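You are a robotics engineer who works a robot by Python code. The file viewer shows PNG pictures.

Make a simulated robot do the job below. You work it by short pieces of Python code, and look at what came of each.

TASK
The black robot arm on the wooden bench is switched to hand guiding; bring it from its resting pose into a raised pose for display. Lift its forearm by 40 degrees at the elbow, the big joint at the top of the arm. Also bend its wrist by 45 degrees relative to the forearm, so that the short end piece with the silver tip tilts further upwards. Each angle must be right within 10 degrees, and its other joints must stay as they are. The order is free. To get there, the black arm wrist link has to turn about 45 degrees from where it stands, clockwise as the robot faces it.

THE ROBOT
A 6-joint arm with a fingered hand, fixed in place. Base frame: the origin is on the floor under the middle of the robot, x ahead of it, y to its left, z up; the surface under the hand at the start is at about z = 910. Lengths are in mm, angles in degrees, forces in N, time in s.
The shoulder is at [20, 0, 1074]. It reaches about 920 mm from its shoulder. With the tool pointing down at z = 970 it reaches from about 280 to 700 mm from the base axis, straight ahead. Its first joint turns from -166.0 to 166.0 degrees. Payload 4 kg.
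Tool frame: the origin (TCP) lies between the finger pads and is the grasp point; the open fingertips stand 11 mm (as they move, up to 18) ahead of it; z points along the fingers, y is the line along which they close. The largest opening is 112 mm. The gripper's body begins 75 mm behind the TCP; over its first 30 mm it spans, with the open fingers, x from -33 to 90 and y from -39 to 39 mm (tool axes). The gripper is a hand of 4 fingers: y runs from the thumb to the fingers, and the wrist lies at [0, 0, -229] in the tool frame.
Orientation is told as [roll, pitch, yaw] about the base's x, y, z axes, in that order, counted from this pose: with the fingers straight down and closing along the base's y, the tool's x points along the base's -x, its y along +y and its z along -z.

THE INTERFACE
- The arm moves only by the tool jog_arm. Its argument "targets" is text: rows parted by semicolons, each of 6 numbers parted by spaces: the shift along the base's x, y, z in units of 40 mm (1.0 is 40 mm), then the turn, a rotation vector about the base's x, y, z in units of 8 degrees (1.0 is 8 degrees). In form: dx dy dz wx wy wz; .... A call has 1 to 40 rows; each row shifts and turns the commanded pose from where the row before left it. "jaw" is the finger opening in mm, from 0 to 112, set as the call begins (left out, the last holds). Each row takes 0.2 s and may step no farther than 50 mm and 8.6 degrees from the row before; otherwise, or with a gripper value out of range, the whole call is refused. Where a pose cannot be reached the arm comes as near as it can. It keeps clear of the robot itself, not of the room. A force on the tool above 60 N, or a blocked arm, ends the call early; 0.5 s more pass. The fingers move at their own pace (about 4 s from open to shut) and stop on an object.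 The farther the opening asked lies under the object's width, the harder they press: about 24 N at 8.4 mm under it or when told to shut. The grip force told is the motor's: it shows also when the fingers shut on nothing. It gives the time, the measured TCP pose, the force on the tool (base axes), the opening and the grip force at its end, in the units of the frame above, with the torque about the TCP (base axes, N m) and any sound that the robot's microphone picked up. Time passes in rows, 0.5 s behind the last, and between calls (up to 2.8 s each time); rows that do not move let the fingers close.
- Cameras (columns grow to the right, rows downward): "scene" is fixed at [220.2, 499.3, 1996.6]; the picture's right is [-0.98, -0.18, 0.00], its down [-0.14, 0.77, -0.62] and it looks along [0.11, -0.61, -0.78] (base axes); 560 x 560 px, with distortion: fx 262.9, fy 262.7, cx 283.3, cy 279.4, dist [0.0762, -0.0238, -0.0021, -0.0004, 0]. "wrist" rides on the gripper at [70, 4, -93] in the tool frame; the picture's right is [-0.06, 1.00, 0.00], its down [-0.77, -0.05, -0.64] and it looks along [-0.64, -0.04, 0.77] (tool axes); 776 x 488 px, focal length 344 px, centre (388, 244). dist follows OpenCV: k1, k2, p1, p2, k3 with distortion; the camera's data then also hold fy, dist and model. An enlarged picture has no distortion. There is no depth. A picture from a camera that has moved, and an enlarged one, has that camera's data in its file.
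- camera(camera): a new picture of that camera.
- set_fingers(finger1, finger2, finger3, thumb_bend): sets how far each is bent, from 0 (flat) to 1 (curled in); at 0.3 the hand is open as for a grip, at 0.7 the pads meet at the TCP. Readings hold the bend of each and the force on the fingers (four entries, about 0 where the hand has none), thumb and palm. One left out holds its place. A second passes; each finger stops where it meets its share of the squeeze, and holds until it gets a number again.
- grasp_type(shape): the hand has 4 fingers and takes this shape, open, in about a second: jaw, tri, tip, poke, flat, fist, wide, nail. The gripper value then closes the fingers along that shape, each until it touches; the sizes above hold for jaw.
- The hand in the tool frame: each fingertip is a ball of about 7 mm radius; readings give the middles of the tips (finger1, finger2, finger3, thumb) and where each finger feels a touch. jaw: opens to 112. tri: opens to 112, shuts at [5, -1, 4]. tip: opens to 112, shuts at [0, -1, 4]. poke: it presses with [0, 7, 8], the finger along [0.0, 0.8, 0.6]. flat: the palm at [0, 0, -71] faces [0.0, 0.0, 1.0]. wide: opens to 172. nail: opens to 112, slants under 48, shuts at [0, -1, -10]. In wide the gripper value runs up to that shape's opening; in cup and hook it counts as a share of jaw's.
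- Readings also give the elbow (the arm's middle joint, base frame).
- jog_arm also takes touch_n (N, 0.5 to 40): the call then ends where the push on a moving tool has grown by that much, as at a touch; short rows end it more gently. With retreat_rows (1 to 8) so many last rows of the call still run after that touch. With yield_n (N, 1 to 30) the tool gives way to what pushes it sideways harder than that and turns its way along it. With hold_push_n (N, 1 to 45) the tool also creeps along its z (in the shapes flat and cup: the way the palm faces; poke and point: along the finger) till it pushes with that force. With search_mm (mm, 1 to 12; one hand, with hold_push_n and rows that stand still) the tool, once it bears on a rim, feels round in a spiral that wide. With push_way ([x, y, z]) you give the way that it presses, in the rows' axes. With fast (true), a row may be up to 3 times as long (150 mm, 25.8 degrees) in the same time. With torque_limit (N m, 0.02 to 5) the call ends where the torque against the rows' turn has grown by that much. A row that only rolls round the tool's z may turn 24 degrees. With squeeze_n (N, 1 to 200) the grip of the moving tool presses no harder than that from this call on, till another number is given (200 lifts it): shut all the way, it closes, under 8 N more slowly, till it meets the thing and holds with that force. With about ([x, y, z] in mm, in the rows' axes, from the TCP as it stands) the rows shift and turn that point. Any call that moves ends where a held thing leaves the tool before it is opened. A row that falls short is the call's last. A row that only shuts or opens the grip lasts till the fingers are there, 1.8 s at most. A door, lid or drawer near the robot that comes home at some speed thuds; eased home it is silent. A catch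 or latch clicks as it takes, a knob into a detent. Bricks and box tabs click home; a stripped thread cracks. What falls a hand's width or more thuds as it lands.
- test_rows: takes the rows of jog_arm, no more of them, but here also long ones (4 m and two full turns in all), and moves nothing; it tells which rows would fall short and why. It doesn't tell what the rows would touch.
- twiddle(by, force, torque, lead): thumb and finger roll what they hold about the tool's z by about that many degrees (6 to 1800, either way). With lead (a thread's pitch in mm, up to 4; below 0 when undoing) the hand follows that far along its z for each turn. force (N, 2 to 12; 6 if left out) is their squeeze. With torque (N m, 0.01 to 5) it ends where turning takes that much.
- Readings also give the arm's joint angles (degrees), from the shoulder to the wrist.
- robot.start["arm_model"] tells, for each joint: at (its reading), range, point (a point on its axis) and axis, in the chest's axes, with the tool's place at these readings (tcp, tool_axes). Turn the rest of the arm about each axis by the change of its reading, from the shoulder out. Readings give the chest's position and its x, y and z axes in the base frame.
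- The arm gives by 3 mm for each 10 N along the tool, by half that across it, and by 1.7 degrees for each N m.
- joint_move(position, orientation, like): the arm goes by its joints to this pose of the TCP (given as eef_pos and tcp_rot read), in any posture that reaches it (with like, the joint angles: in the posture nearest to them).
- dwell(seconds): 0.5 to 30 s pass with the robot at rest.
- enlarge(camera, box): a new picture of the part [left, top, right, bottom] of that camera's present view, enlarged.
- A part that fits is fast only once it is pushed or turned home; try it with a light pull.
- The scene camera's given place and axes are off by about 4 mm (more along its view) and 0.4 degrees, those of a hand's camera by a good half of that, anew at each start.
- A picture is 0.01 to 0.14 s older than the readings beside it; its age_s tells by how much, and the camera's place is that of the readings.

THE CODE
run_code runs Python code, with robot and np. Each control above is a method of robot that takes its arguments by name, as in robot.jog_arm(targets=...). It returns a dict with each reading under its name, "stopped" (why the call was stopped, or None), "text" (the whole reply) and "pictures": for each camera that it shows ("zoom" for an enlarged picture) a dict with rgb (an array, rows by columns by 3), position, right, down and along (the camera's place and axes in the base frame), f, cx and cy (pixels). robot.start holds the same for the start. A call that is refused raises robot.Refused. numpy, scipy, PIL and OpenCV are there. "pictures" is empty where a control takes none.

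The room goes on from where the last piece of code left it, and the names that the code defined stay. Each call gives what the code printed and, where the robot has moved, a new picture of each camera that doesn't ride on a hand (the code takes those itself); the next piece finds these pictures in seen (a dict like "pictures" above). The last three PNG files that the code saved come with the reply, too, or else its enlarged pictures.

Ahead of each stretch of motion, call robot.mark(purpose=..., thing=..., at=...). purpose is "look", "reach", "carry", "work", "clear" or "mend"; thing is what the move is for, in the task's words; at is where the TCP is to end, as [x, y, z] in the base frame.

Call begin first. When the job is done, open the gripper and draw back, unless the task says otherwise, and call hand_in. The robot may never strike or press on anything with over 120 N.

Request:
begin()

```text
The code runs in /workdir/runs/start0.
time_s: 0.0
eef_pos: [289.9, -35.6, 1290.5]
tcp_rot: [0.0, 0.0, 0.0]
contact_force: [-1.4, 0.8, 0.0]
ft_torque: [0.0, 0.02, 0.01]
opening: 112.0
gripper_force: 0.0
shape: jaw
bend: [0.3, 0.3, 0.3, 0.3]
finger forces: [0.0, 0.0, 0.0, 0.1, 0.1, 0.0]
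fingertips: [[19.4, 62.6, 4.9], [-0.6, 62.1, 4.3], [-18.9, 62.0, 5.0], [-0.2, -64.4, 3.4]]
joint angles: [7.6, -9.3, 0.0, 95.8, -0.1, 93.5, -97.5]
elbow: [-7.6, 1.1, 1460.3]
chest position: [1.4, 0.9, 1074.7]
chest axes: [[1.0, 0.0, 0.0], [0.0, 1.0, 0.0], [0.0, 0.0, 1.0]]
at 0 s; pictures: scene
```

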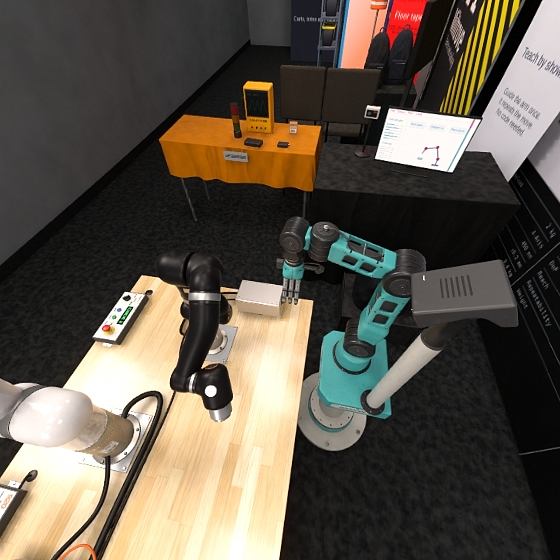

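```python
from PIL import Image
import json
print({k:v for k,v in robot.start.items() if k not in ('pictures','text')})
def save(p,name,scale=1):
    im=Image.fromarray(p['rgb'])
    if scale!=1: im=im.resize((int(im.width*scale),int(im.height*scale)),Image.LANCZOS)
    im.save(name)
r=robot.enlarge(camera='scene',box=[130,230,330,430]); z0=r['pictures']['zoom']; save(z0,'z0.png'); print({k:v for k,v in z0.items() if k!='rgb'}, z0['rgb'].shape)
r=robot.camera(camera='wrist'); w0=r['pictures']['wrist']; save(w0,'w0.png'); print({k:v for k,v in w0.items() if k!='rgb'})
s0=robot.start['pictures']['scene']; print({k:v for k,v in s0.items() if k!='rgb'})
save(s0,'s0.png',2)
```

```text
{'stopped': None, 'time_s': 0.0, 'eef_pos': [289.9, -35.6, 1290.5], 'tcp_rot': [0.0, 0.0, 0.0], 'contact_force': [-1.4, 0.8, 0.0], 'ft_torque': [0.0, 0.02, 0.01], 'opening': 112.0, 'gripper_force': 0.0, 'shape': 'jaw', 'bend': [0.3, 0.3, 0.3, 0.3], 'finger forces': [0.0, 0.0, 0.0, 0.1, 0.1, 0.0], 'fingertips': [[19.4, 62.6, 4.9], [-0.6, 62.1, 4.3], [-18.9, 62.0, 5.0], [-0.2, -64.4, 3.4]], 'joint angles': [7.6, -9.3, 0.0, 95.8, -0.1, 93.5, -97.5], 'elbow': [-7.6, 1.1, 1460.3], 'chest position': [1.4, 0.9, 1074.7], 'chest axes': [[1.0, 0.0, 0.0], [0.0, 1.0, 0.0], [0.0, 0.0, 1.0]], 'arm_model': {'at': [7.61, -9.3, 0.0, 95.75, -0.12, 93.54, -97.5], 'range': [[-164.0, 164.0], [-84.0, 118.0], [0.0, 0.0], [2.0, 147.0], [-84.0, 84.0], [-115.0, 115.0], [-172.0, 172.0]], 'point': [[20.0, 0.0, -164.7], [20.0, 0.0, 0.0], [1.3, 2.5, 115.0], [-5.8, 3.4, 389.4], [213.4, -25.9, 440.4], [290.3, -36.0, 445.2], [290.3, -36.0, 375.2]], 'axis': [[0.0, 0.0, -1.0], [0.1325, 0.9912, 0.0], [0.0, 0.0, 0.0], [0.1325, 0.9912, 0.0], [0.0613, -0.0082, -0.9981], [0.1305, 0.9914, -0.0001], [0.0001, -0.0001, -1.0]], 'slides':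 [False, False, False, False, False, False, False], 'tcp': [290.3, -36.0, 216.5], 'tool_axes': [[-1.0, -0.0001, -0.0001], [-0.0001, 1.0, -0.0001], [0.0001, -0.0001, -1.0]]}}
{'position': array([ 220.2,  499.3, 1996.6]), 'right': array([-0.983 , -0.1837,  0.    ]), 'down': array([-0.144 ,  0.7704, -0.6211]), 'along': array([ 0.1141, -0.6105, -0.7837]), 'f': 747.4, 'cx': 426.5, 'cy': 139.7, 'age_s': 0.095} (560, 560, 3)
{'position': array([ 220.4,  -31.3, 1383.3]), 'right': array([6.40e-02, 9.98e-01, 8.00e-04]), 'down': array([ 0.7656, -0.0497,  0.6414]), 'along': array([ 0.6401, -0.0405, -0.7672]), 'f': 344.2, 'cx': 388.0, 'cy': 244.0, 'age_s': 0.087}
{'position': array([ 220.2,  499.3, 1996.6]), 'right': array([-0.983 , -0.1837,  0.    ]), 'down': array([-0.144 ,  0.7704, -0.6211]), 'along': array([ 0.1141, -0.6105, -0.7837]), 'f': 262.9, 'cx': 283.3, 'cy': 279.4, 'fy': 262.7, 'dist': array([ 0.0762, -0.0238, -0.0021, -0.0004,  0.    ]), 'model': 'radial', 'age_s': 0.095}
at 0 s; pictures: z0.png, w0.png, s0.png
```

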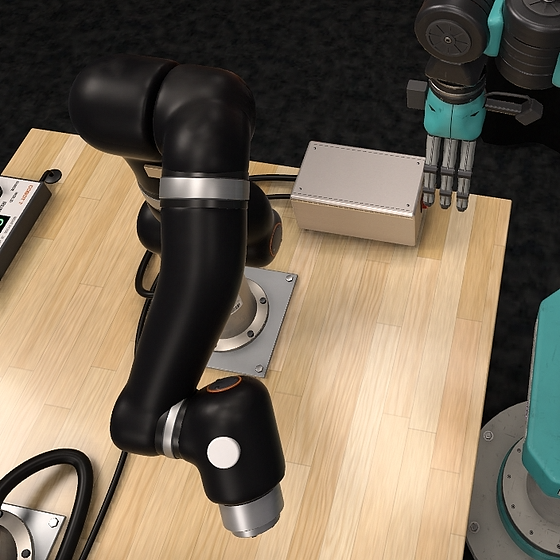

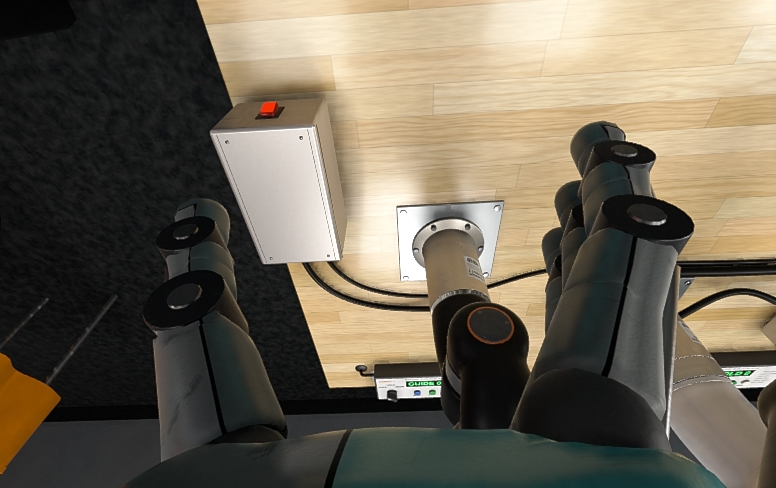

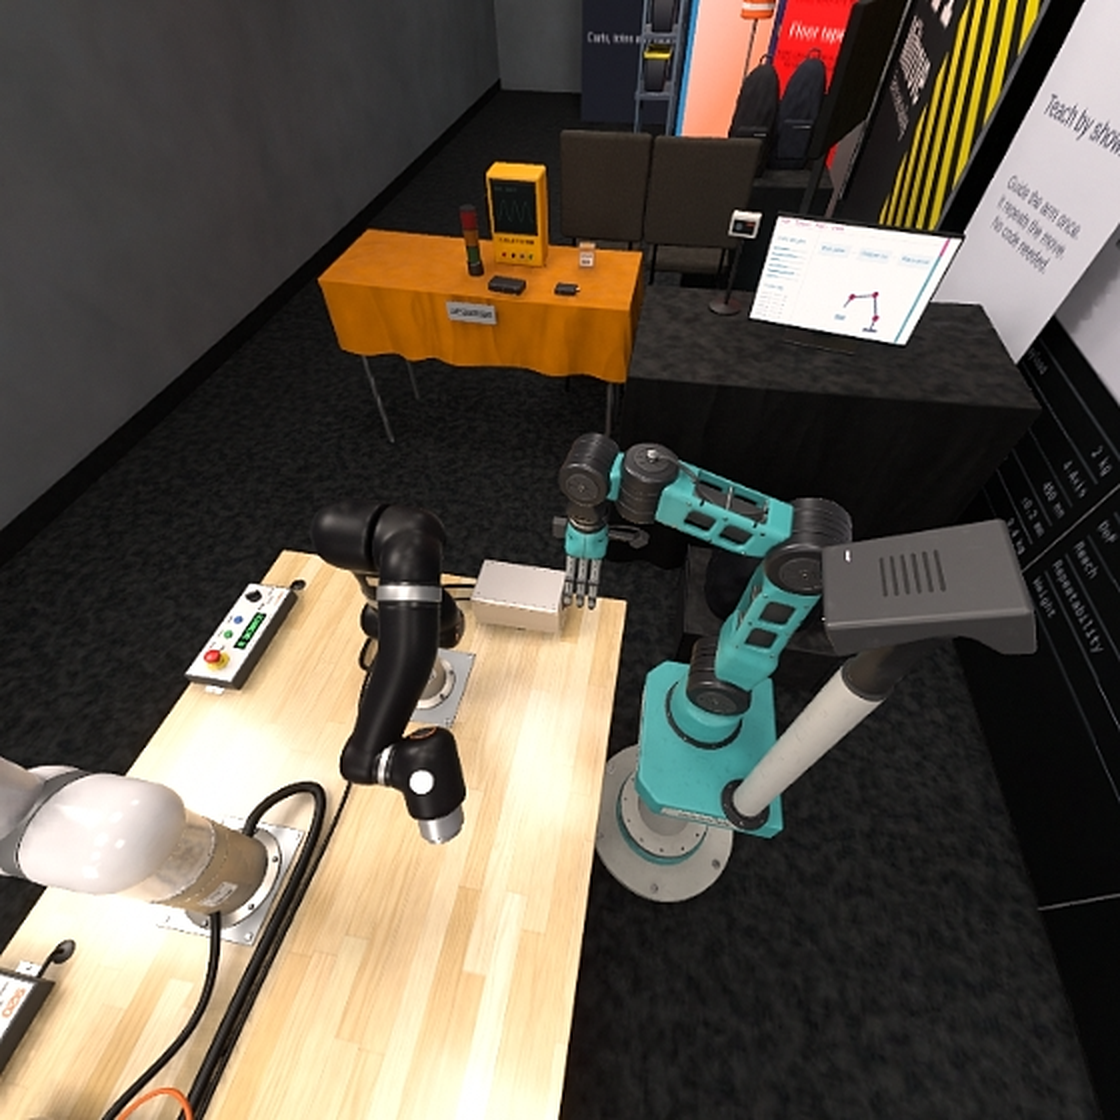

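```python
def zoom(box,name,cam='scene',gamma=0.6,scale=1.6):
    r=robot.enlarge(camera=cam,box=box); z=r['pictures']['zoom']
    a=(255*(z['rgb']/255.)**gamma).astype(np.uint8)
    im=Image.fromarray(a); im=im.resize((int(im.width*scale),int(im.height*scale)),Image.LANCZOS); im.save(name)
    return z
za=zoom([145,235,245,335],'za.png',scale=2)
zb=zoom([155,335,255,435],'zb.png',scale=2)
zc=zoom([160,280,260,380],'zc.png',scale=2)
for z in (za,zb,zc): print(z['f'],z['cx'],z['cy'],z['rgb'].shape)
```

```text
1478.1 768.5 248.2 (560, 560, 3)
1497.7 717.3 -311.0 (560, 560, 3)
1483.8 687.6 -3.5 (560, 560, 3)
at 0 s; pictures: za.png, zb.png, zc.png
```

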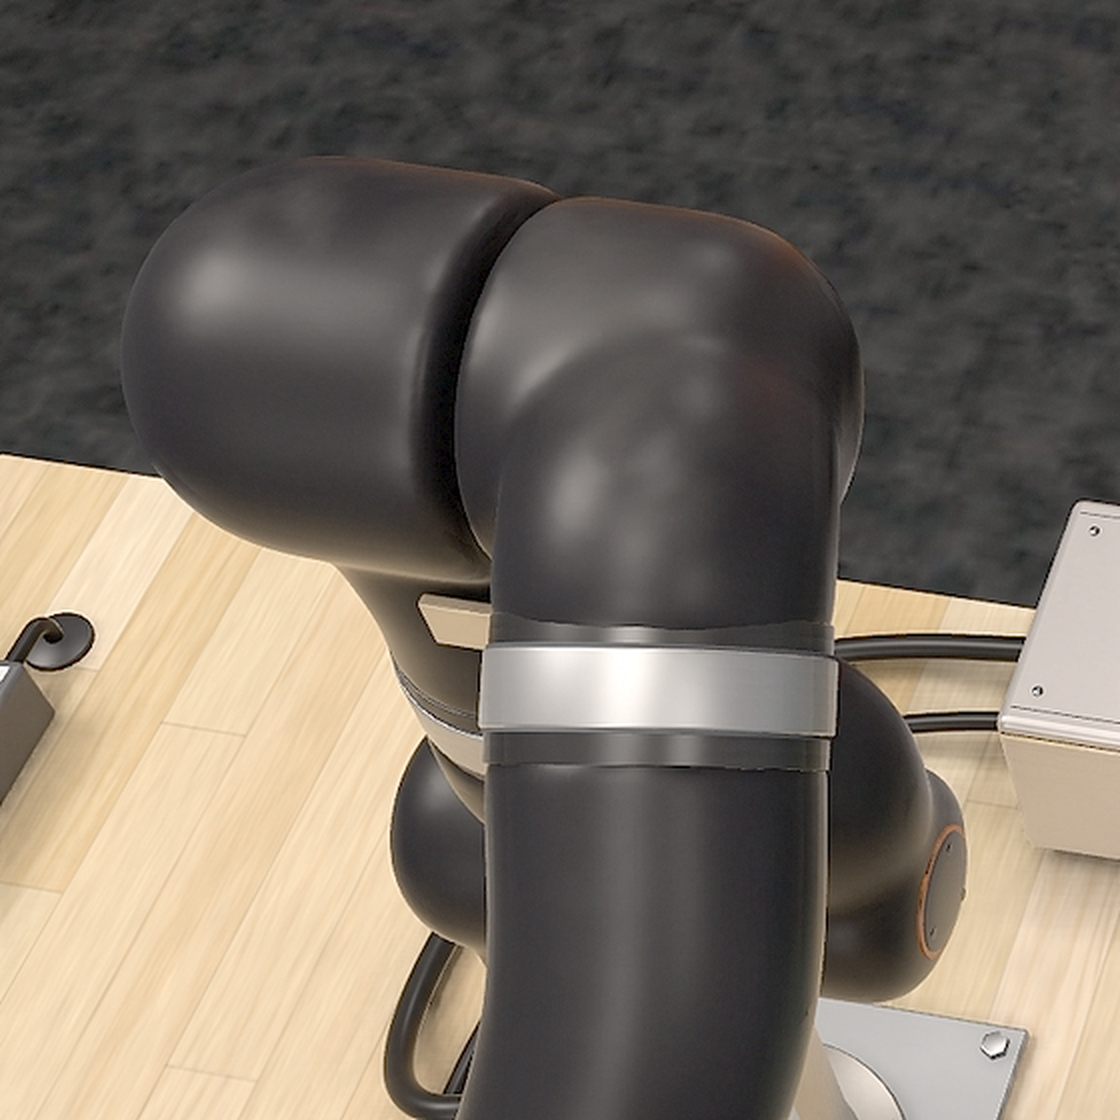

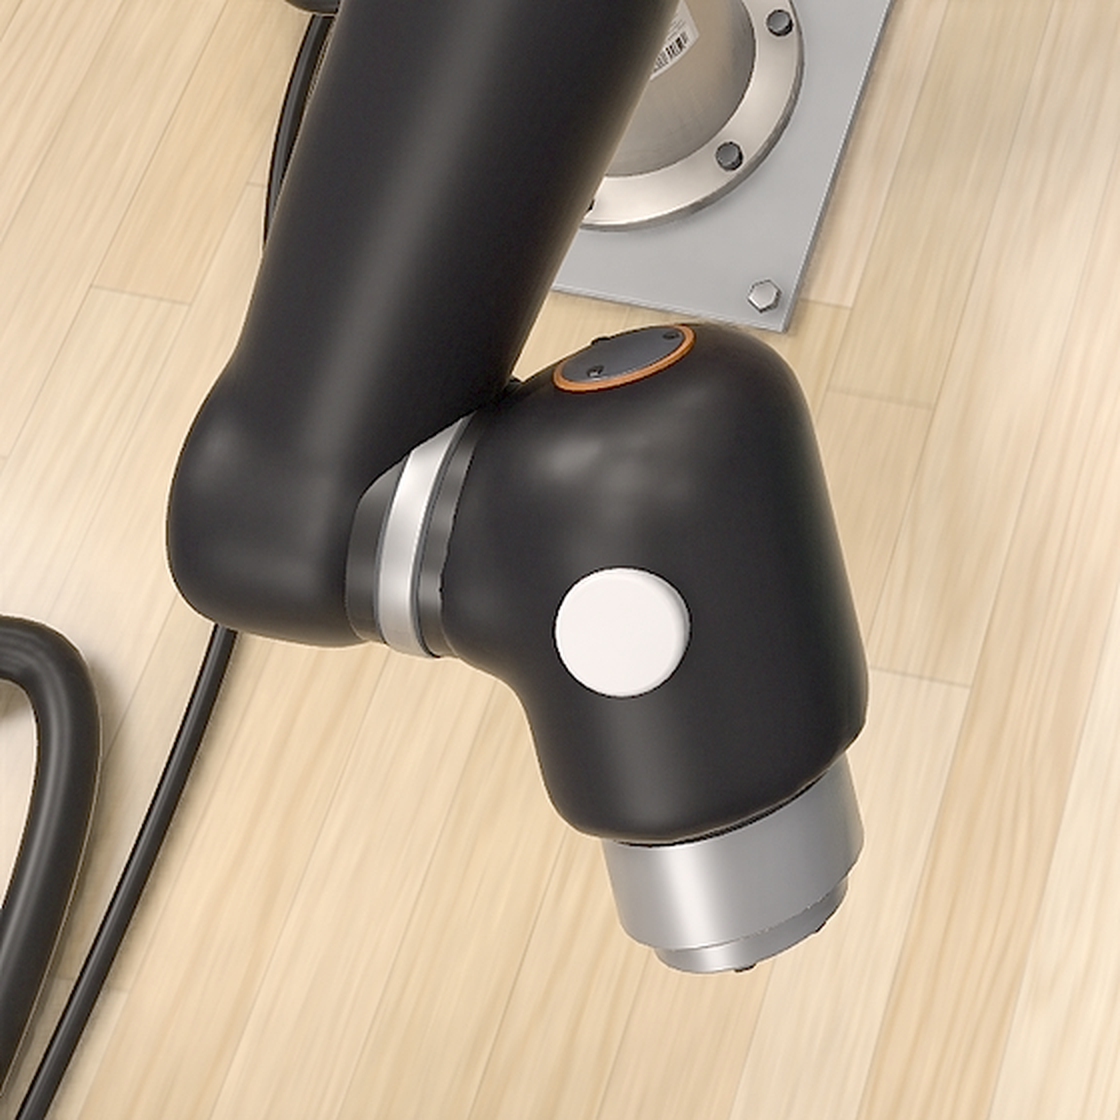

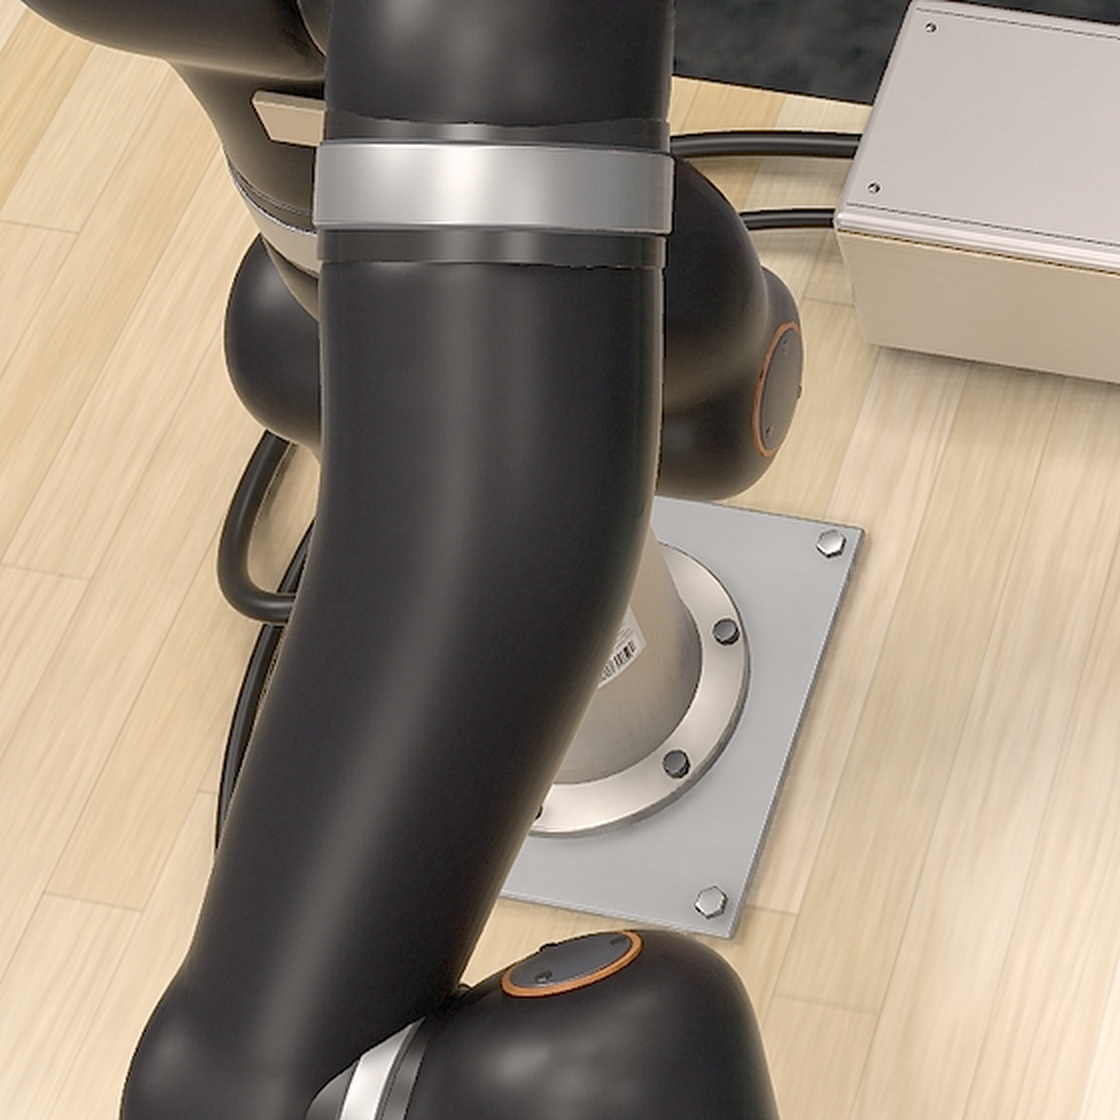

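```python
wa=zoom([370,180,570,380],'wa.png',cam='wrist',scale=1.5)
wb=zoom([340,340,470,420],'wb.png',cam='wrist',scale=1.2,gamma=1)
zd=zoom([85,280,165,360],'zd.png',scale=1.5,gamma=1)
for z in (wa,wb,zd): print(z['f'],z['cx'],z['cy'],z['rgb'].shape)
```

```text
839.9 187.9 156.2 (488, 776, 3)
2054.8 286.5 -567.8 (488, 776, 3)
1872.5 1375.6 -5.0 (560, 560, 3)
at 0 s; pictures: wa.png, wb.png, zd.png
```

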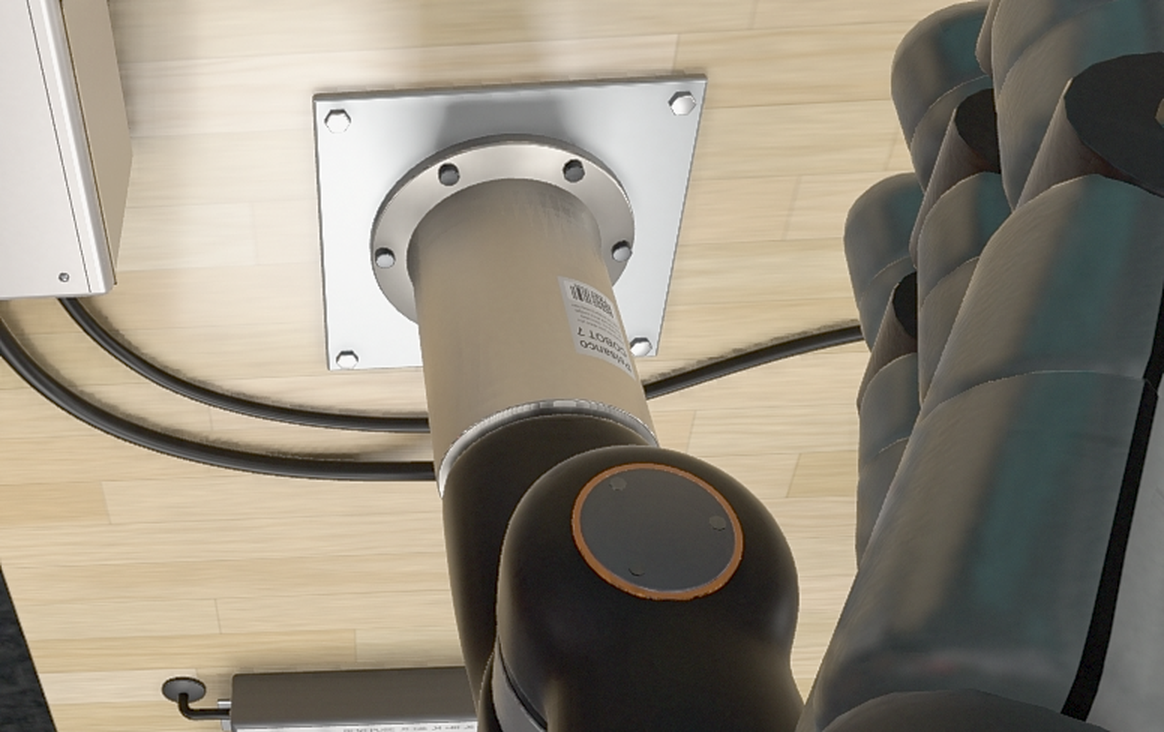

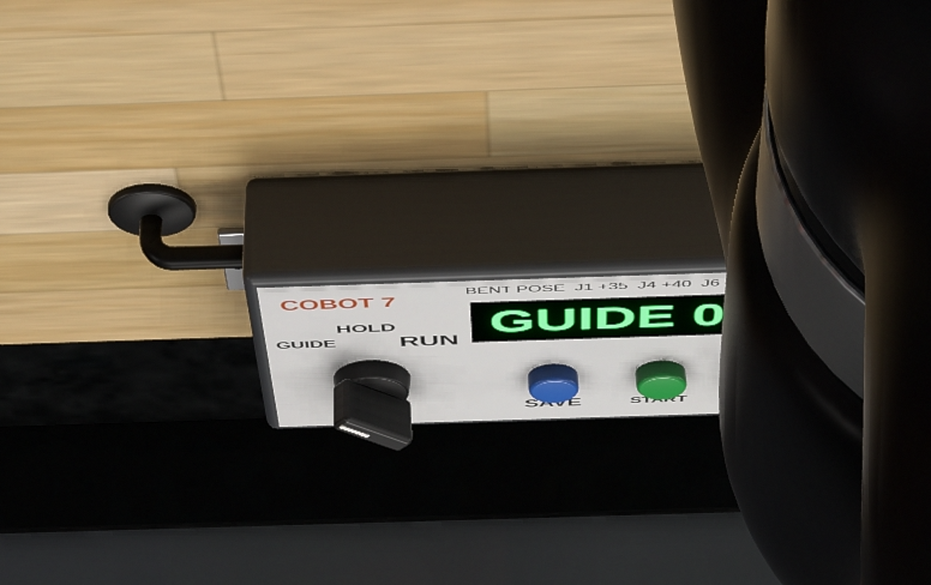

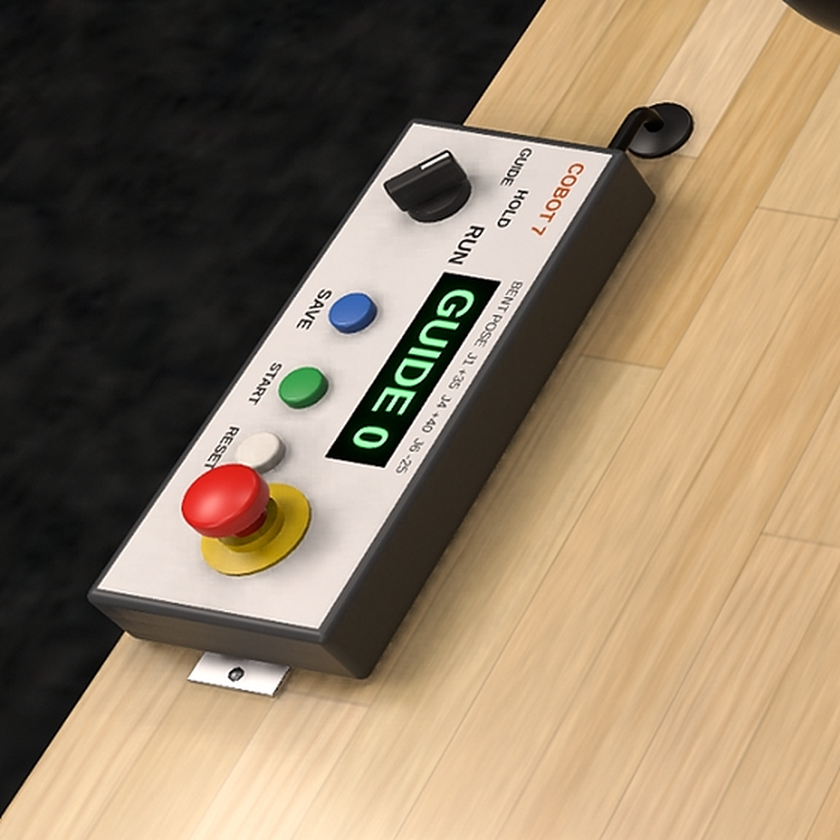

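```python
def ray(p,u,v,s=1):
    u=(u+0.5)/s-0.5; v=(v+0.5)/s-0.5
    d=np.array(p['along'])+np.array(p['right'])*(u-p['cx'])/p['f']+np.array(p['down'])*(v-p['cy'])/p['f']
    return np.array(p['position'],float), d/np.linalg.norm(d)
def tri(*rays):
    A=np.zeros((3,3));b=np.zeros(3)
    for o,d in rays:
        M=np.eye(3)-np.outer(d,d);A+=M;b+=M@o
    x=np.linalg.solve(A,b)
    return x.round(1),[round(float(np.linalg.norm(np.cross(x-o,d))),1) for o,d in rays]
def proj(p,X,s=1):
    d=np.array(X,float)-p['position']
    z=d@p['along']
    return np.stack([(p['cx']+p['f']*(d@p['right'])/z+0.5)*s-0.5,(p['cy']+p['f']*(d@p['down'])/z+0.5)*s-0.5],-1)
def atz(r,z,ax=2):
    o,d=r; return (o+d*(z-o[ax])/d[ax]).round(1)
print('bolt1',tri(ray(zc,830,543,2),ray(wa,337,121,1.5)))
print('bolt2',tri(ray(zc,710,901,2),ray(wa,682,103,1.5)))
print('cap',tri(ray(zc,779,390,2),ray(wa,657,531,1.5)))
print('blue',tri(ray(zd,350,310,1.5),ray(wb,553,390,1.2)))
for uv in [(337,121),(682,103),(347,358),(641,347)]:
    print(atz(ray(wa,*uv,1.5),925))
```

```text
bolt1 (array([545.4, -25.8, 912.9]), [2.2, 2.2])
bolt2 (array([544.7, 127.4, 914.7]), [1.8, 1.8])
cap (array([ 498.8,   51.8, 1176.7]), [2.4, 2.4])
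blue (array([1077.1,   -8.4,  952.1]), [4.4, 4.4])
[539.2 -27.2 925. ]
[539.4 123.4 925. ]
[687.9 -27.4 925. ]
[689.6 123.3 925. ]
at 0 s; pictures: none, as the robot has not moved
```

```python
import cv2
from scipy.optimize import least_squares
from scipy.spatial.transform import Rotation as Rot
def orange(p,box):
    a=p['rgb'].astype(float)
    m=(a[...,0]>1.7*a[...,1])&(a[...,0]>2.5*a[...,2])&(a[...,0]>45)
    mm=np.zeros_like(m); l,t,r,b=[int(x) for x in box]; mm[t:b,l:r]=m[t:b,l:r]
    v,u=np.nonzero(mm); return np.c_[u,v].astype(float)
def dirv(az,el):
    az,el=np.radians([az,el]); return np.array([np.cos(el)*np.cos(az),np.cos(el)*np.sin(az),np.sin(el)])
def circ(c,n,r,N=360):
    n=np.array(n,float);n/=np.linalg.norm(n)
    a=np.cross(n,[0.3,0.2,1.]);a/=np.linalg.norm(a);b=np.cross(n,a)
    t=np.linspace(0,2*np.pi,N)
    return np.array(c)+r*(np.outer(np.cos(t),a)+np.outer(np.sin(t),b))
def polyd(P,Q):
    A=Q[:-1];B=Q[1:];D=B-A
    t=np.clip(((P[:,None]-A)*D).sum(-1)/((D*D).sum(-1)+1e-12),0,1)
    return np.linalg.norm(P[:,None]-(A+t[...,None]*D),axis=-1).min(1)
o1=orange(zc,[745/2,315/2,810/2,465/2]); o2=orange(wa,[565/1.5,455/1.5,750/1.5,605/1.5]); print(len(o1),len(o2))
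def f(x):
    C=circ(x[:3],dirv(x[3],x[4]),x[5],90)
    return np.r_[polyd(o1,proj(zc,C)+x[6:8]),polyd(o2[::3],proj(wa,C)),x[6:8]*0.1]
s=least_squares(f,[499,52,1177,0,0,24,0,0]);print(s.x.round(1),np.sqrt(np.mean(s.fun**2)))
o3=orange(zb,[545/2,315/2,700/2,400/2]);print(len(o3))
for az,el in [(90,-60),(100,-30),(-90,20)]:
    def f(x):
        C=circ(x[:3],dirv(x[3],x[4]),20,90)
        return polyd(o3,proj(zb,C))
    o,d=ray(zb,623,358,2)
    s=least_squares(f,[*(o+d*850),az,el]);print(s.x.round(1),np.sqrt(np.mean(s.fun**2)))
am=robot.start['arm_model']; chest=np.array([0,0,1074.3])
def fk(q,links=False):
    R=np.eye(3);t=np.zeros(3);pts=[]
    for i in range(7):
        p=np.array(am['point'][i]);a=np.array(am['axis'][i])
        pts.append(R@p+t+chest)
        if i==2: continue
        Ri=Rot.from_rotvec(a/np.linalg.norm(a)*np.radians(q[i]-am['at'][i])).as_matrix()
        t=t+R@(p-Ri@p);R=R@Ri
    P=R@np.array(am['tcp'])+t+chest; T=R@np.array(am['tool_axes']).T
    return (P,T,pts) if links else (P,T)
idx=[0,1,3,4,5,6]; rng=np.array(am['range'])[idx]
def ik(P,T,q0):
    def f(x):
        q=np.zeros(7);q[idx]=x;p,t=fk(q)
        return np.r_[p-P,300*Rot.from_matrix(t@T.T).as_rotvec()]
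    s=least_squares(f,np.clip(np.array(q0)[idx],rng[:,0]+.01,rng[:,1]-.01),bounds=(rng[:,0],rng[:,1]))
    q=np.zeros(7);q[idx]=s.x;return q,np.linalg.norm(s.fun)
T0=np.diag([-1.,1,-1])
def Tof(rpy): return Rot.from_euler('xyz',rpy,degrees=True).as_matrix()@T0
def rv(ax,deg): 
    ax=np.array(ax,float);return Rot.from_rotvec(ax/np.linalg.norm(ax)*np.radians(deg)).as_matrix()
print(fk(robot.start['joint angles']))
```

```text
68 1015
[ 4.9790e+02  4.9600e+01  1.1785e+03  4.0000e-01 -1.0000e+00  2.0800e+01
 -7.0000e-01  7.1000e+00] 1.1541426913610426
273
[ 523.2  218.  1100.5  115.   -43. ] 1.2695800915536606
[ 523.1  218.  1100.5  115.1  -43. ] 1.2695741635779547
[ 523.   218.2 1101.   -65.    43. ] 1.2693827877944661
(array([ 290.31202506,  -35.97570789, 1290.53931252]), array([[-1.00000000e+00,  7.37992534e-05, -7.00007982e-05],
       [ 7.38130586e-05,  1.00000001e+00, -5.43756721e-05],
       [ 6.99867845e-05, -5.43708381e-05, -1.00000001e+00]]))
at 0 s; pictures: none, as the robot has not moved
```

```python
cmdP=np.array([290.,-36,1290.5]); cmdT=T0.copy(); lastq=robot.start['joint angles']
def rows_from(poses,P0,T0_):
    out=[];P=P0;T=T0_
    for p,t in poses:
        d=(p-P)/40; w=np.degrees(Rot.from_matrix(t@T.T).as_rotvec())/8
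        out.append(' '.join('%.4f'%x for x in np.r_[d,w]));P=p;T=t
    return '; '.join(out)
def line(P0,Ta,P1,Tb,n,ease=True):
    w=Rot.from_matrix(Tb@Ta.T).as_rotvec();out=[]
    for i in range(1,n+1):
        s=i/n
        if ease: s=0.5*s+0.5*(3*s*s-2*s**3)
        out.append((P0+(np.array(P1,float)-P0)*s,Rot.from_rotvec(w*s).as_matrix()@Ta))
    return out
def show(r):
    print({k:r[k] for k in ('stopped','time_s','eef_pos','tcp_rot','contact_force','ft_torque','opening','gripper_force','finger forces','joint angles') if k in r})
def go(poses,**kw):
    global cmdP,cmdT,lastq,last
    r=robot.jog_arm(targets=rows_from(poses,cmdP,cmdT),**kw)
    if r['stopped']: cmdP=np.array(r['eef_pos']);cmdT=Tof(r['tcp_rot'])
    else: cmdP,cmdT=poses[-1]
    lastq=r['joint angles'];last=r
    print(r['text']);return r
def gsave(p,name,gamma=0.6,scale=1.5):
    a=(255*(p['rgb']/255.)**gamma).astype(np.uint8)
    im=Image.fromarray(a); im=im.resize((int(im.width*scale),int(im.height*scale)),Image.LANCZOS); im.save(name); return im
T1=rv([0,0,1],15)@rv([0,1,0],-48)@T0
ps=line(cmdP,cmdT,[285,100,1250],T1,9)
print(robot.test_rows(targets=rows_from(ps,cmdP,cmdT))['text'])
print(ik(*ps[-1],lastq))
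```

```text
would fall short: row 1, 2, 3, 4, 5, 6, 7, 8, 9 (row 1: the arm can't take that pose from this posture; short by 4.0 mm and 1.0 degrees; another posture of the arm reaches the last pose)
fingertips at the last pose, as now bent (base frame): [[260.0, 158.0, 1233.0], [273.0, 161.0, 1247.0], [285.0, 164.0, 1261.0], [304.0, 39.0, 1249.0]]
(array([-48.18799135, -33.73782377,   0.        , 133.92588147,
        29.10504346,  33.26607891, -83.34606232]), np.float64(3.1450340034046506e-13))
at 0 s; pictures: scene
```

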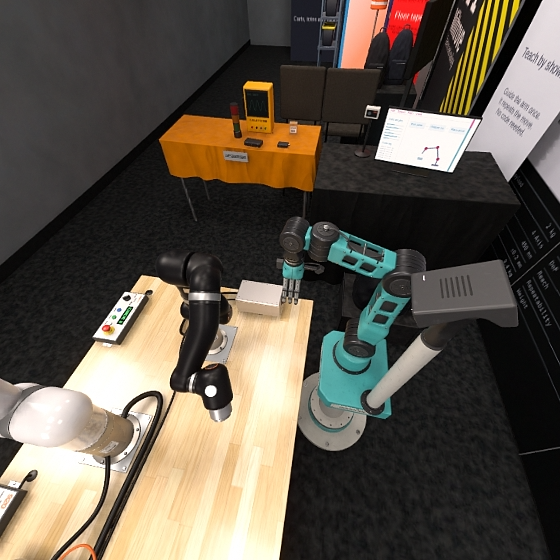

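```python
def jpath(q0,q1,n):
    q0=np.array(q0,float);q1=np.array(q1,float);out=[]
    for i in range(1,n+1):
        s=i/n; s=0.5*s+0.5*(3*s*s-2*s**3)
        out.append(fk(q0+(q1-q0)*s))
    return out
T1=rv([0,0,1],20)@rv([0,1,0],-48)@T0
q1,e=ik(np.array([295,110,1245.]),T1,[-48,-33,0,133,29,33,-83]);print(q1,e)
q0=np.array(lastq,float);ps=[];n=11
for i in range(1,n+1):
    s=i/n; s=0.5*s+0.5*(3*s*s-2*s**3)
    q=q0+(q1-q0)*s; s2=max(0,(s-0.2)/0.8)**1.3; q[4]=q0[4]+(q1[4]-q0[4])*s2
    ps.append(fk(q))
print(rows_from(ps,cmdP,cmdT))
print(robot.test_rows(targets=rows_from(ps,cmdP,cmdT))['text'])
```

```text
[-28.96002064 -32.31341041   0.         133.99342309   7.70840216
  30.43832827 -87.90190803] 3.5407292603543827e-13
0.1056 0.2413 -0.1232 -0.0371 -0.3393 0.1919; 0.1156 0.3357 -0.1561 -0.0247 -0.4626 0.2610; 0.1107 0.4118 -0.1695 0.0080 -0.5578 0.3027; 0.0867 0.4382 -0.1663 0.0519 -0.6235 0.2736; 0.0502 0.4461 -0.1501 0.0969 -0.6596 0.2684; 0.0077 0.4293 -0.1254 0.1389 -0.6666 0.2626; -0.0333 0.3908 -0.0968 0.1723 -0.6459 0.2529; -0.0662 0.3366 -0.0687 0.1921 -0.5991 0.2377; -0.0860 0.2733 -0.0441 0.1947 -0.5278 0.2149; -0.0898 0.2067 -0.0251 0.1776 -0.4335 0.1822; -0.0764 0.1402 -0.0122 0.1399 -0.3169 0.1372
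every row is in reach
fingertips at the last pose, as now bent (base frame): [[266.0, 165.0, 1228.0], [278.0, 170.0, 1242.0], [290.0, 174.0, 1256.0], [319.0, 51.0, 1243.0]]
at 0 s; pictures: scene
```

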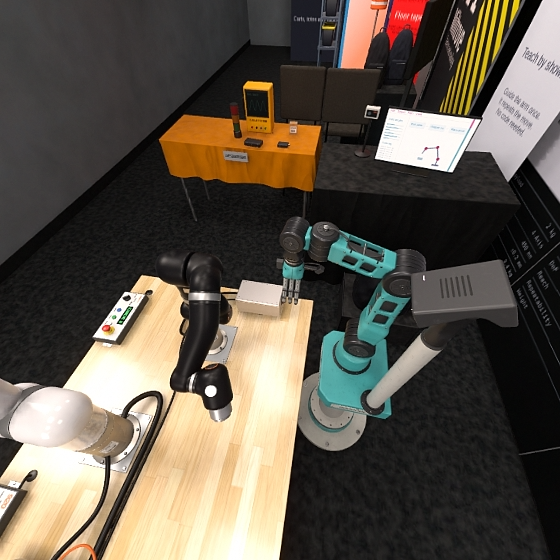

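```python
cR=np.array([T0.T@w0['right'],T0.T@w0['down'],T0.T@w0['along']]); cP=np.array([70,4.5,-93])
def wcam(P,T): return dict(position=P+T@cP,right=T@cR[0],down=T@cR[1],along=T@cR[2],f=344.2,cx=388,cy=244)
pts=np.array([[535,50,1419],[500,260,1130],[480,310,1050],[450,290,1250]])
for P,yaw,pit in [([310,130,1250],14,-58),([310,140,1240],12,-60),([320,150,1240],10,-60),([320,150,1230],10,-62),([320,170,1230],8,-62)]:
    P=np.array(P,float);T=rv([0,0,1],yaw)@rv([0,1,0],pit)@T0
    print(P,yaw,pit,proj(wcam(P,T),pts).round().tolist(),ik(P,T,q1)[0].round(),ik(P,T,q1)[1].round(1))
```

```text
[ 310.  130. 1250.] 14 -58 [[271.0, 385.0], [477.0, 68.0], [541.0, -40.0], [542.0, 200.0]] [-62. -29.   0. 139.  42.  18. -75.] 0.0
[ 310.  140. 1240.] 12 -60 [[272.0, 384.0], [477.0, 68.0], [545.0, -47.0], [540.0, 206.0]] [-72. -26.   0. 142.  51.  15. -67.] 0.0
[ 320.  150. 1240.] 10 -60 [[268.0, 388.0], [480.0, 62.0], [552.0, -61.0], [545.0, 207.0]] [-71. -23.   0. 140.  51.  14. -65.] 0.0
[ 320.  150. 1230.] 10 -62 [[271.0, 387.0], [481.0, 65.0], [556.0, -61.0], [545.0, 213.0]] [-73. -22.   0. 144.  53.  11. -62.] 0.0
[ 320.  170. 1230.] 8 -62 [[259.0, 386.0], [466.0, 64.0], [542.0, -66.0], [529.0, 216.0]] [-77. -17.   0. 142.  57.  12. -57.] 0.0
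at 0 s; pictures: none, as the robot has not moved
```

```python
pts=np.array([[535,50,1419],[530,130,1350],[500,260,1130],[480,310,1050],[450,290,1250]])
for P,yaw,pit,ro in [([295,120,1250],14,-50,20),([295,120,1260],18,-50,20),([295,130,1260],20,-52,20),([300,140,1260],18,-52,20),([300,140,1260],22,-55,25)]:
    P=np.array(P,float);T=rv([0,0,1],yaw)@rv([0,1,0],pit)@T0@rv([0,0,1],ro)
    print(P,yaw,pit,proj(wcam(P,T),pts).round().tolist(),ik(P,T,q1)[0].round(),ik(P,T,q1)[1].round(1))
```

```text
[ 295.  120. 1250.] 14 -50 [[380.0, 426.0], [435.0, 338.0], [496.0, 79.0], [527.0, -34.0], [601.0, 176.0]] [-58. -30.   0. 134.  38.  30. -59.] 0.0
[ 295.  120. 1260.] 18 -50 [[361.0, 424.0], [416.0, 333.0], [476.0, 79.0], [505.0, -28.0], [575.0, 172.0]] [-46. -32.   0. 132.  25.  31. -64.] 0.0
[ 295.  130. 1260.] 20 -52 [[343.0, 422.0], [397.0, 331.0], [455.0, 76.0], [483.0, -31.0], [551.0, 172.0]] [-48. -32.   0. 134.  24.  28. -64.] 0.0
[ 300.  140. 1260.] 18 -52 [[342.0, 423.0], [396.0, 333.0], [455.0, 72.0], [484.0, -41.0], [553.0, 170.0]] [-56. -30.   0. 133.  33.  27. -61.] 0.0
[ 300.  140. 1260.] 22 -55 [[351.0, 420.0], [397.0, 326.0], [435.0, 61.0], [456.0, -56.0], [540.0, 153.0]] [-46. -32.   0. 135.  21.  23. -59.] 0.0
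at 0 s; pictures: none, as the robot has not moved
```

```python
P1=np.array([290,125,1245.]);T1=rv([0,0,1],20)@rv([0,1,0],-46)@T0@rv([0,0,1],20)
q1,e=ik(P1,T1,q1);print(q1,e)
q0=np.array(lastq,float);ps=[];n=11
for i in range(1,n+1):
    s=i/n; s=0.5*s+0.5*(3*s*s-2*s**3)
    q=q0+(q1-q0)*s; s2=max(0,(s-0.2)/0.8)**1.3; q[4]=q0[4]+(q1[4]-q0[4])*s2
    ps.append(fk(q))
t=robot.test_rows(targets=rows_from(ps,cmdP,cmdT))['text'];print(t)
if 'every row' in t:
    robot.mark(purpose='reach',thing='black arm wrist link',at=P1.tolist())
    r=go(ps)
    w1=robot.camera(camera='wrist')['pictures']['wrist'];gsave(w1,'w1.png',scale=2)
```

```text
[-41.06558062 -30.8209197    0.         132.35978333  17.97390003
  33.11303718 -65.07243988] 1.844911189189225e-11
every row is in reach
fingertips at the last pose, as now bent (base frame): [[274.0, 188.0, 1244.0], [288.0, 186.0, 1257.0], [301.0, 184.0, 1270.0], [299.0, 64.0, 1227.0]]
time_s: 2.6
eef_pos: [289.6, 125.8, 1244.7]
tcp_rot: [19.7, -42.5, -8.1]
contact_force: [-0.6, 0.3, -0.8]
ft_torque: [0.01, -0.01, 0.01]
opening: 112.0
gripper_force: 0.0
shape: jaw
bend: [0.3, 0.3, 0.3, 0.3]
finger forces: [0.0, 0.0, 0.0, 0.0, 0.2, 0.0]
fingertips: [[19.4, 62.6, 4.9], [-0.6, 62.1, 4.3], [-18.9, 62.0, 5.0], [-0.2, -64.4, 3.4]]
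joint angles: [-41.1, -30.9, 0.0, 132.6, 17.9, 32.8, -64.8]
elbow: [-104.7, -110.6, 1427.7]
joints allow a turn about the tool's z of: [230.0, -100.0]
chest position: [1.4, 0.9, 1074.7]
chest axes: [[1.0, 0.0, 0.0], [0.0, 1.0, 0.0], [0.0, 0.0, 1.0]]
at 3 s; pictures: scene, w1.png
```

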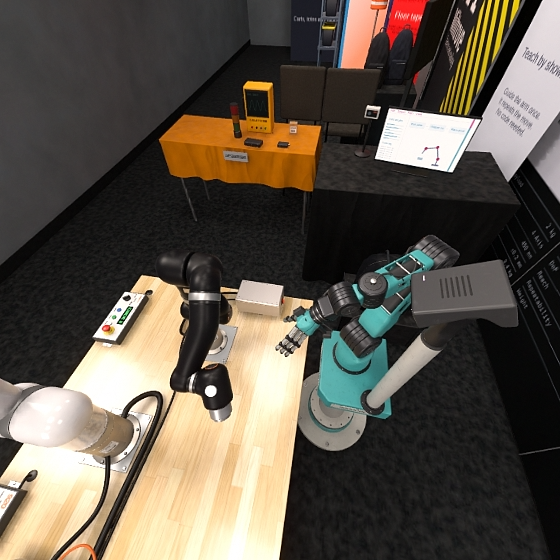

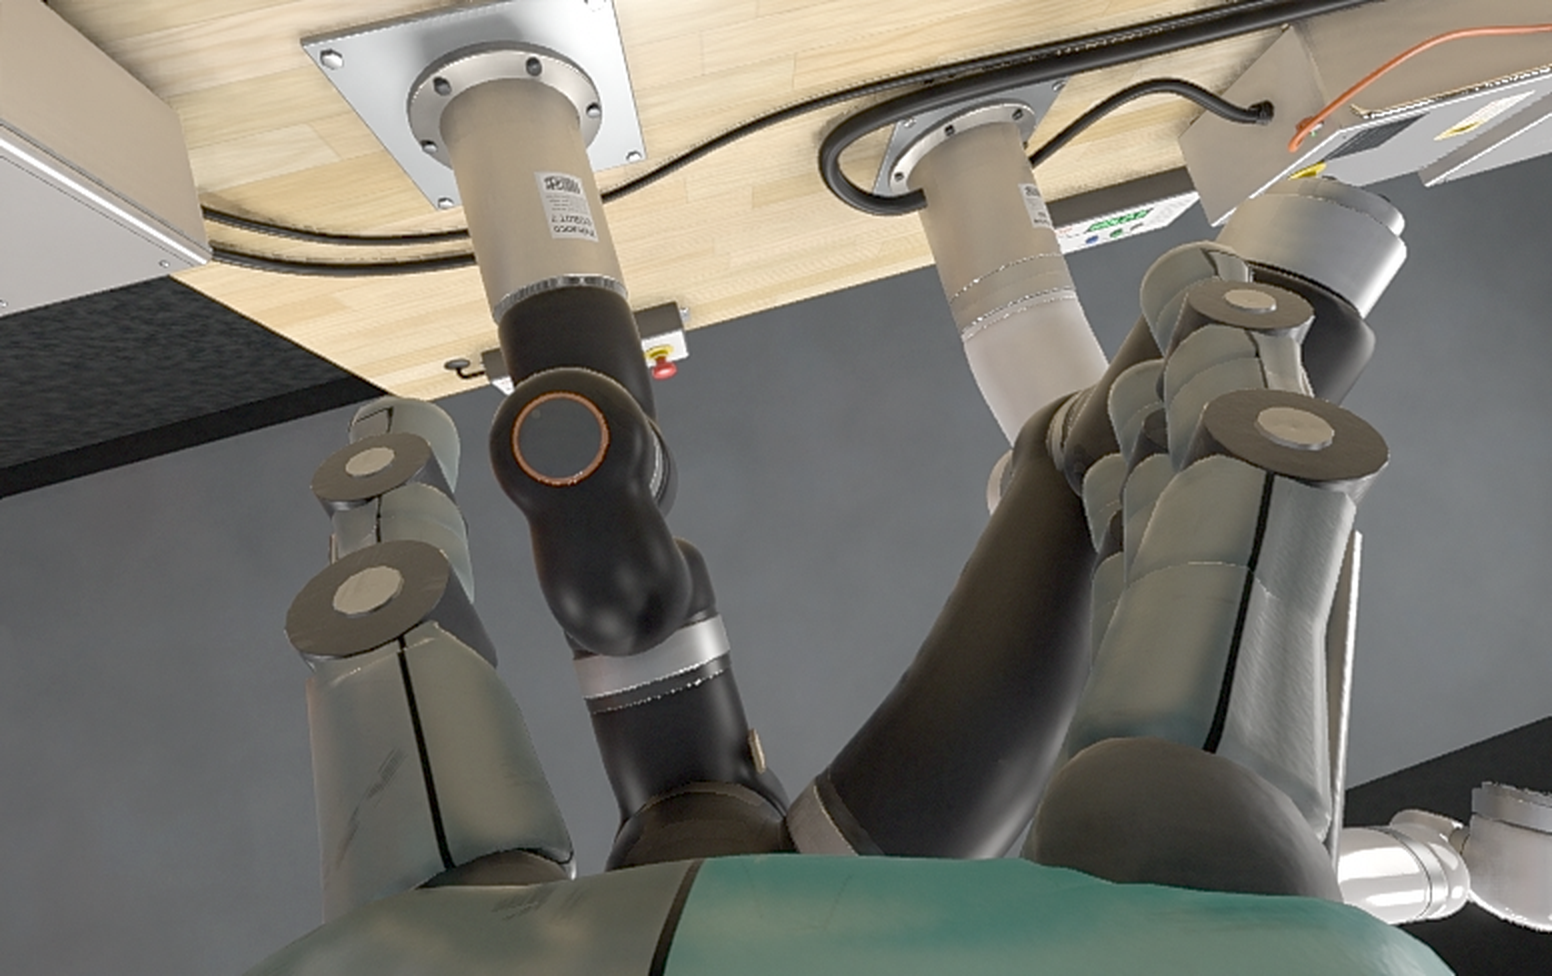

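```python
w1a=zoom([490,70,730,260],'w1a.png',cam='wrist',scale=2)
w1b=zoom([270,290,470,440],'w1b.png',cam='wrist',scale=2,gamma=0.5)
print('tip',tri(ray(zb,748,925,2),ray(w1,1335,200,2)))
print('wring',tri(ray(zb,425,535,2),ray(w1,1095,440,2)))
print('fring',tri(ray(za,660,690,2),ray(w1,850,880,2)))
print('cap',tri(ray(zc,779,390,2),ray(wa,657,531,1.5),ray(w1,560,438,2)))
print('bolt1',tri(ray(zc,830,543,2),ray(wa,337,121,1.5),ray(w1,331,58,2)))
```

```text
tip (array([ 414.6,  374.1, 1191.3]), [1.3, 1.3])
wring (array([ 509.9,  309.5, 1246.9]), [6.6, 6.6])
fring (array([ 505.8,  126.7, 1403.5]), [7.6, 7.6])
cap (array([ 498.7,   50.9, 1176.2]), [2.8, 2.4, 1.5])
bolt1 (array([545. , -25.9, 914. ]), [2.5, 1.9, 0.7])
at 3 s; pictures: w1a.png, w1b.png
```

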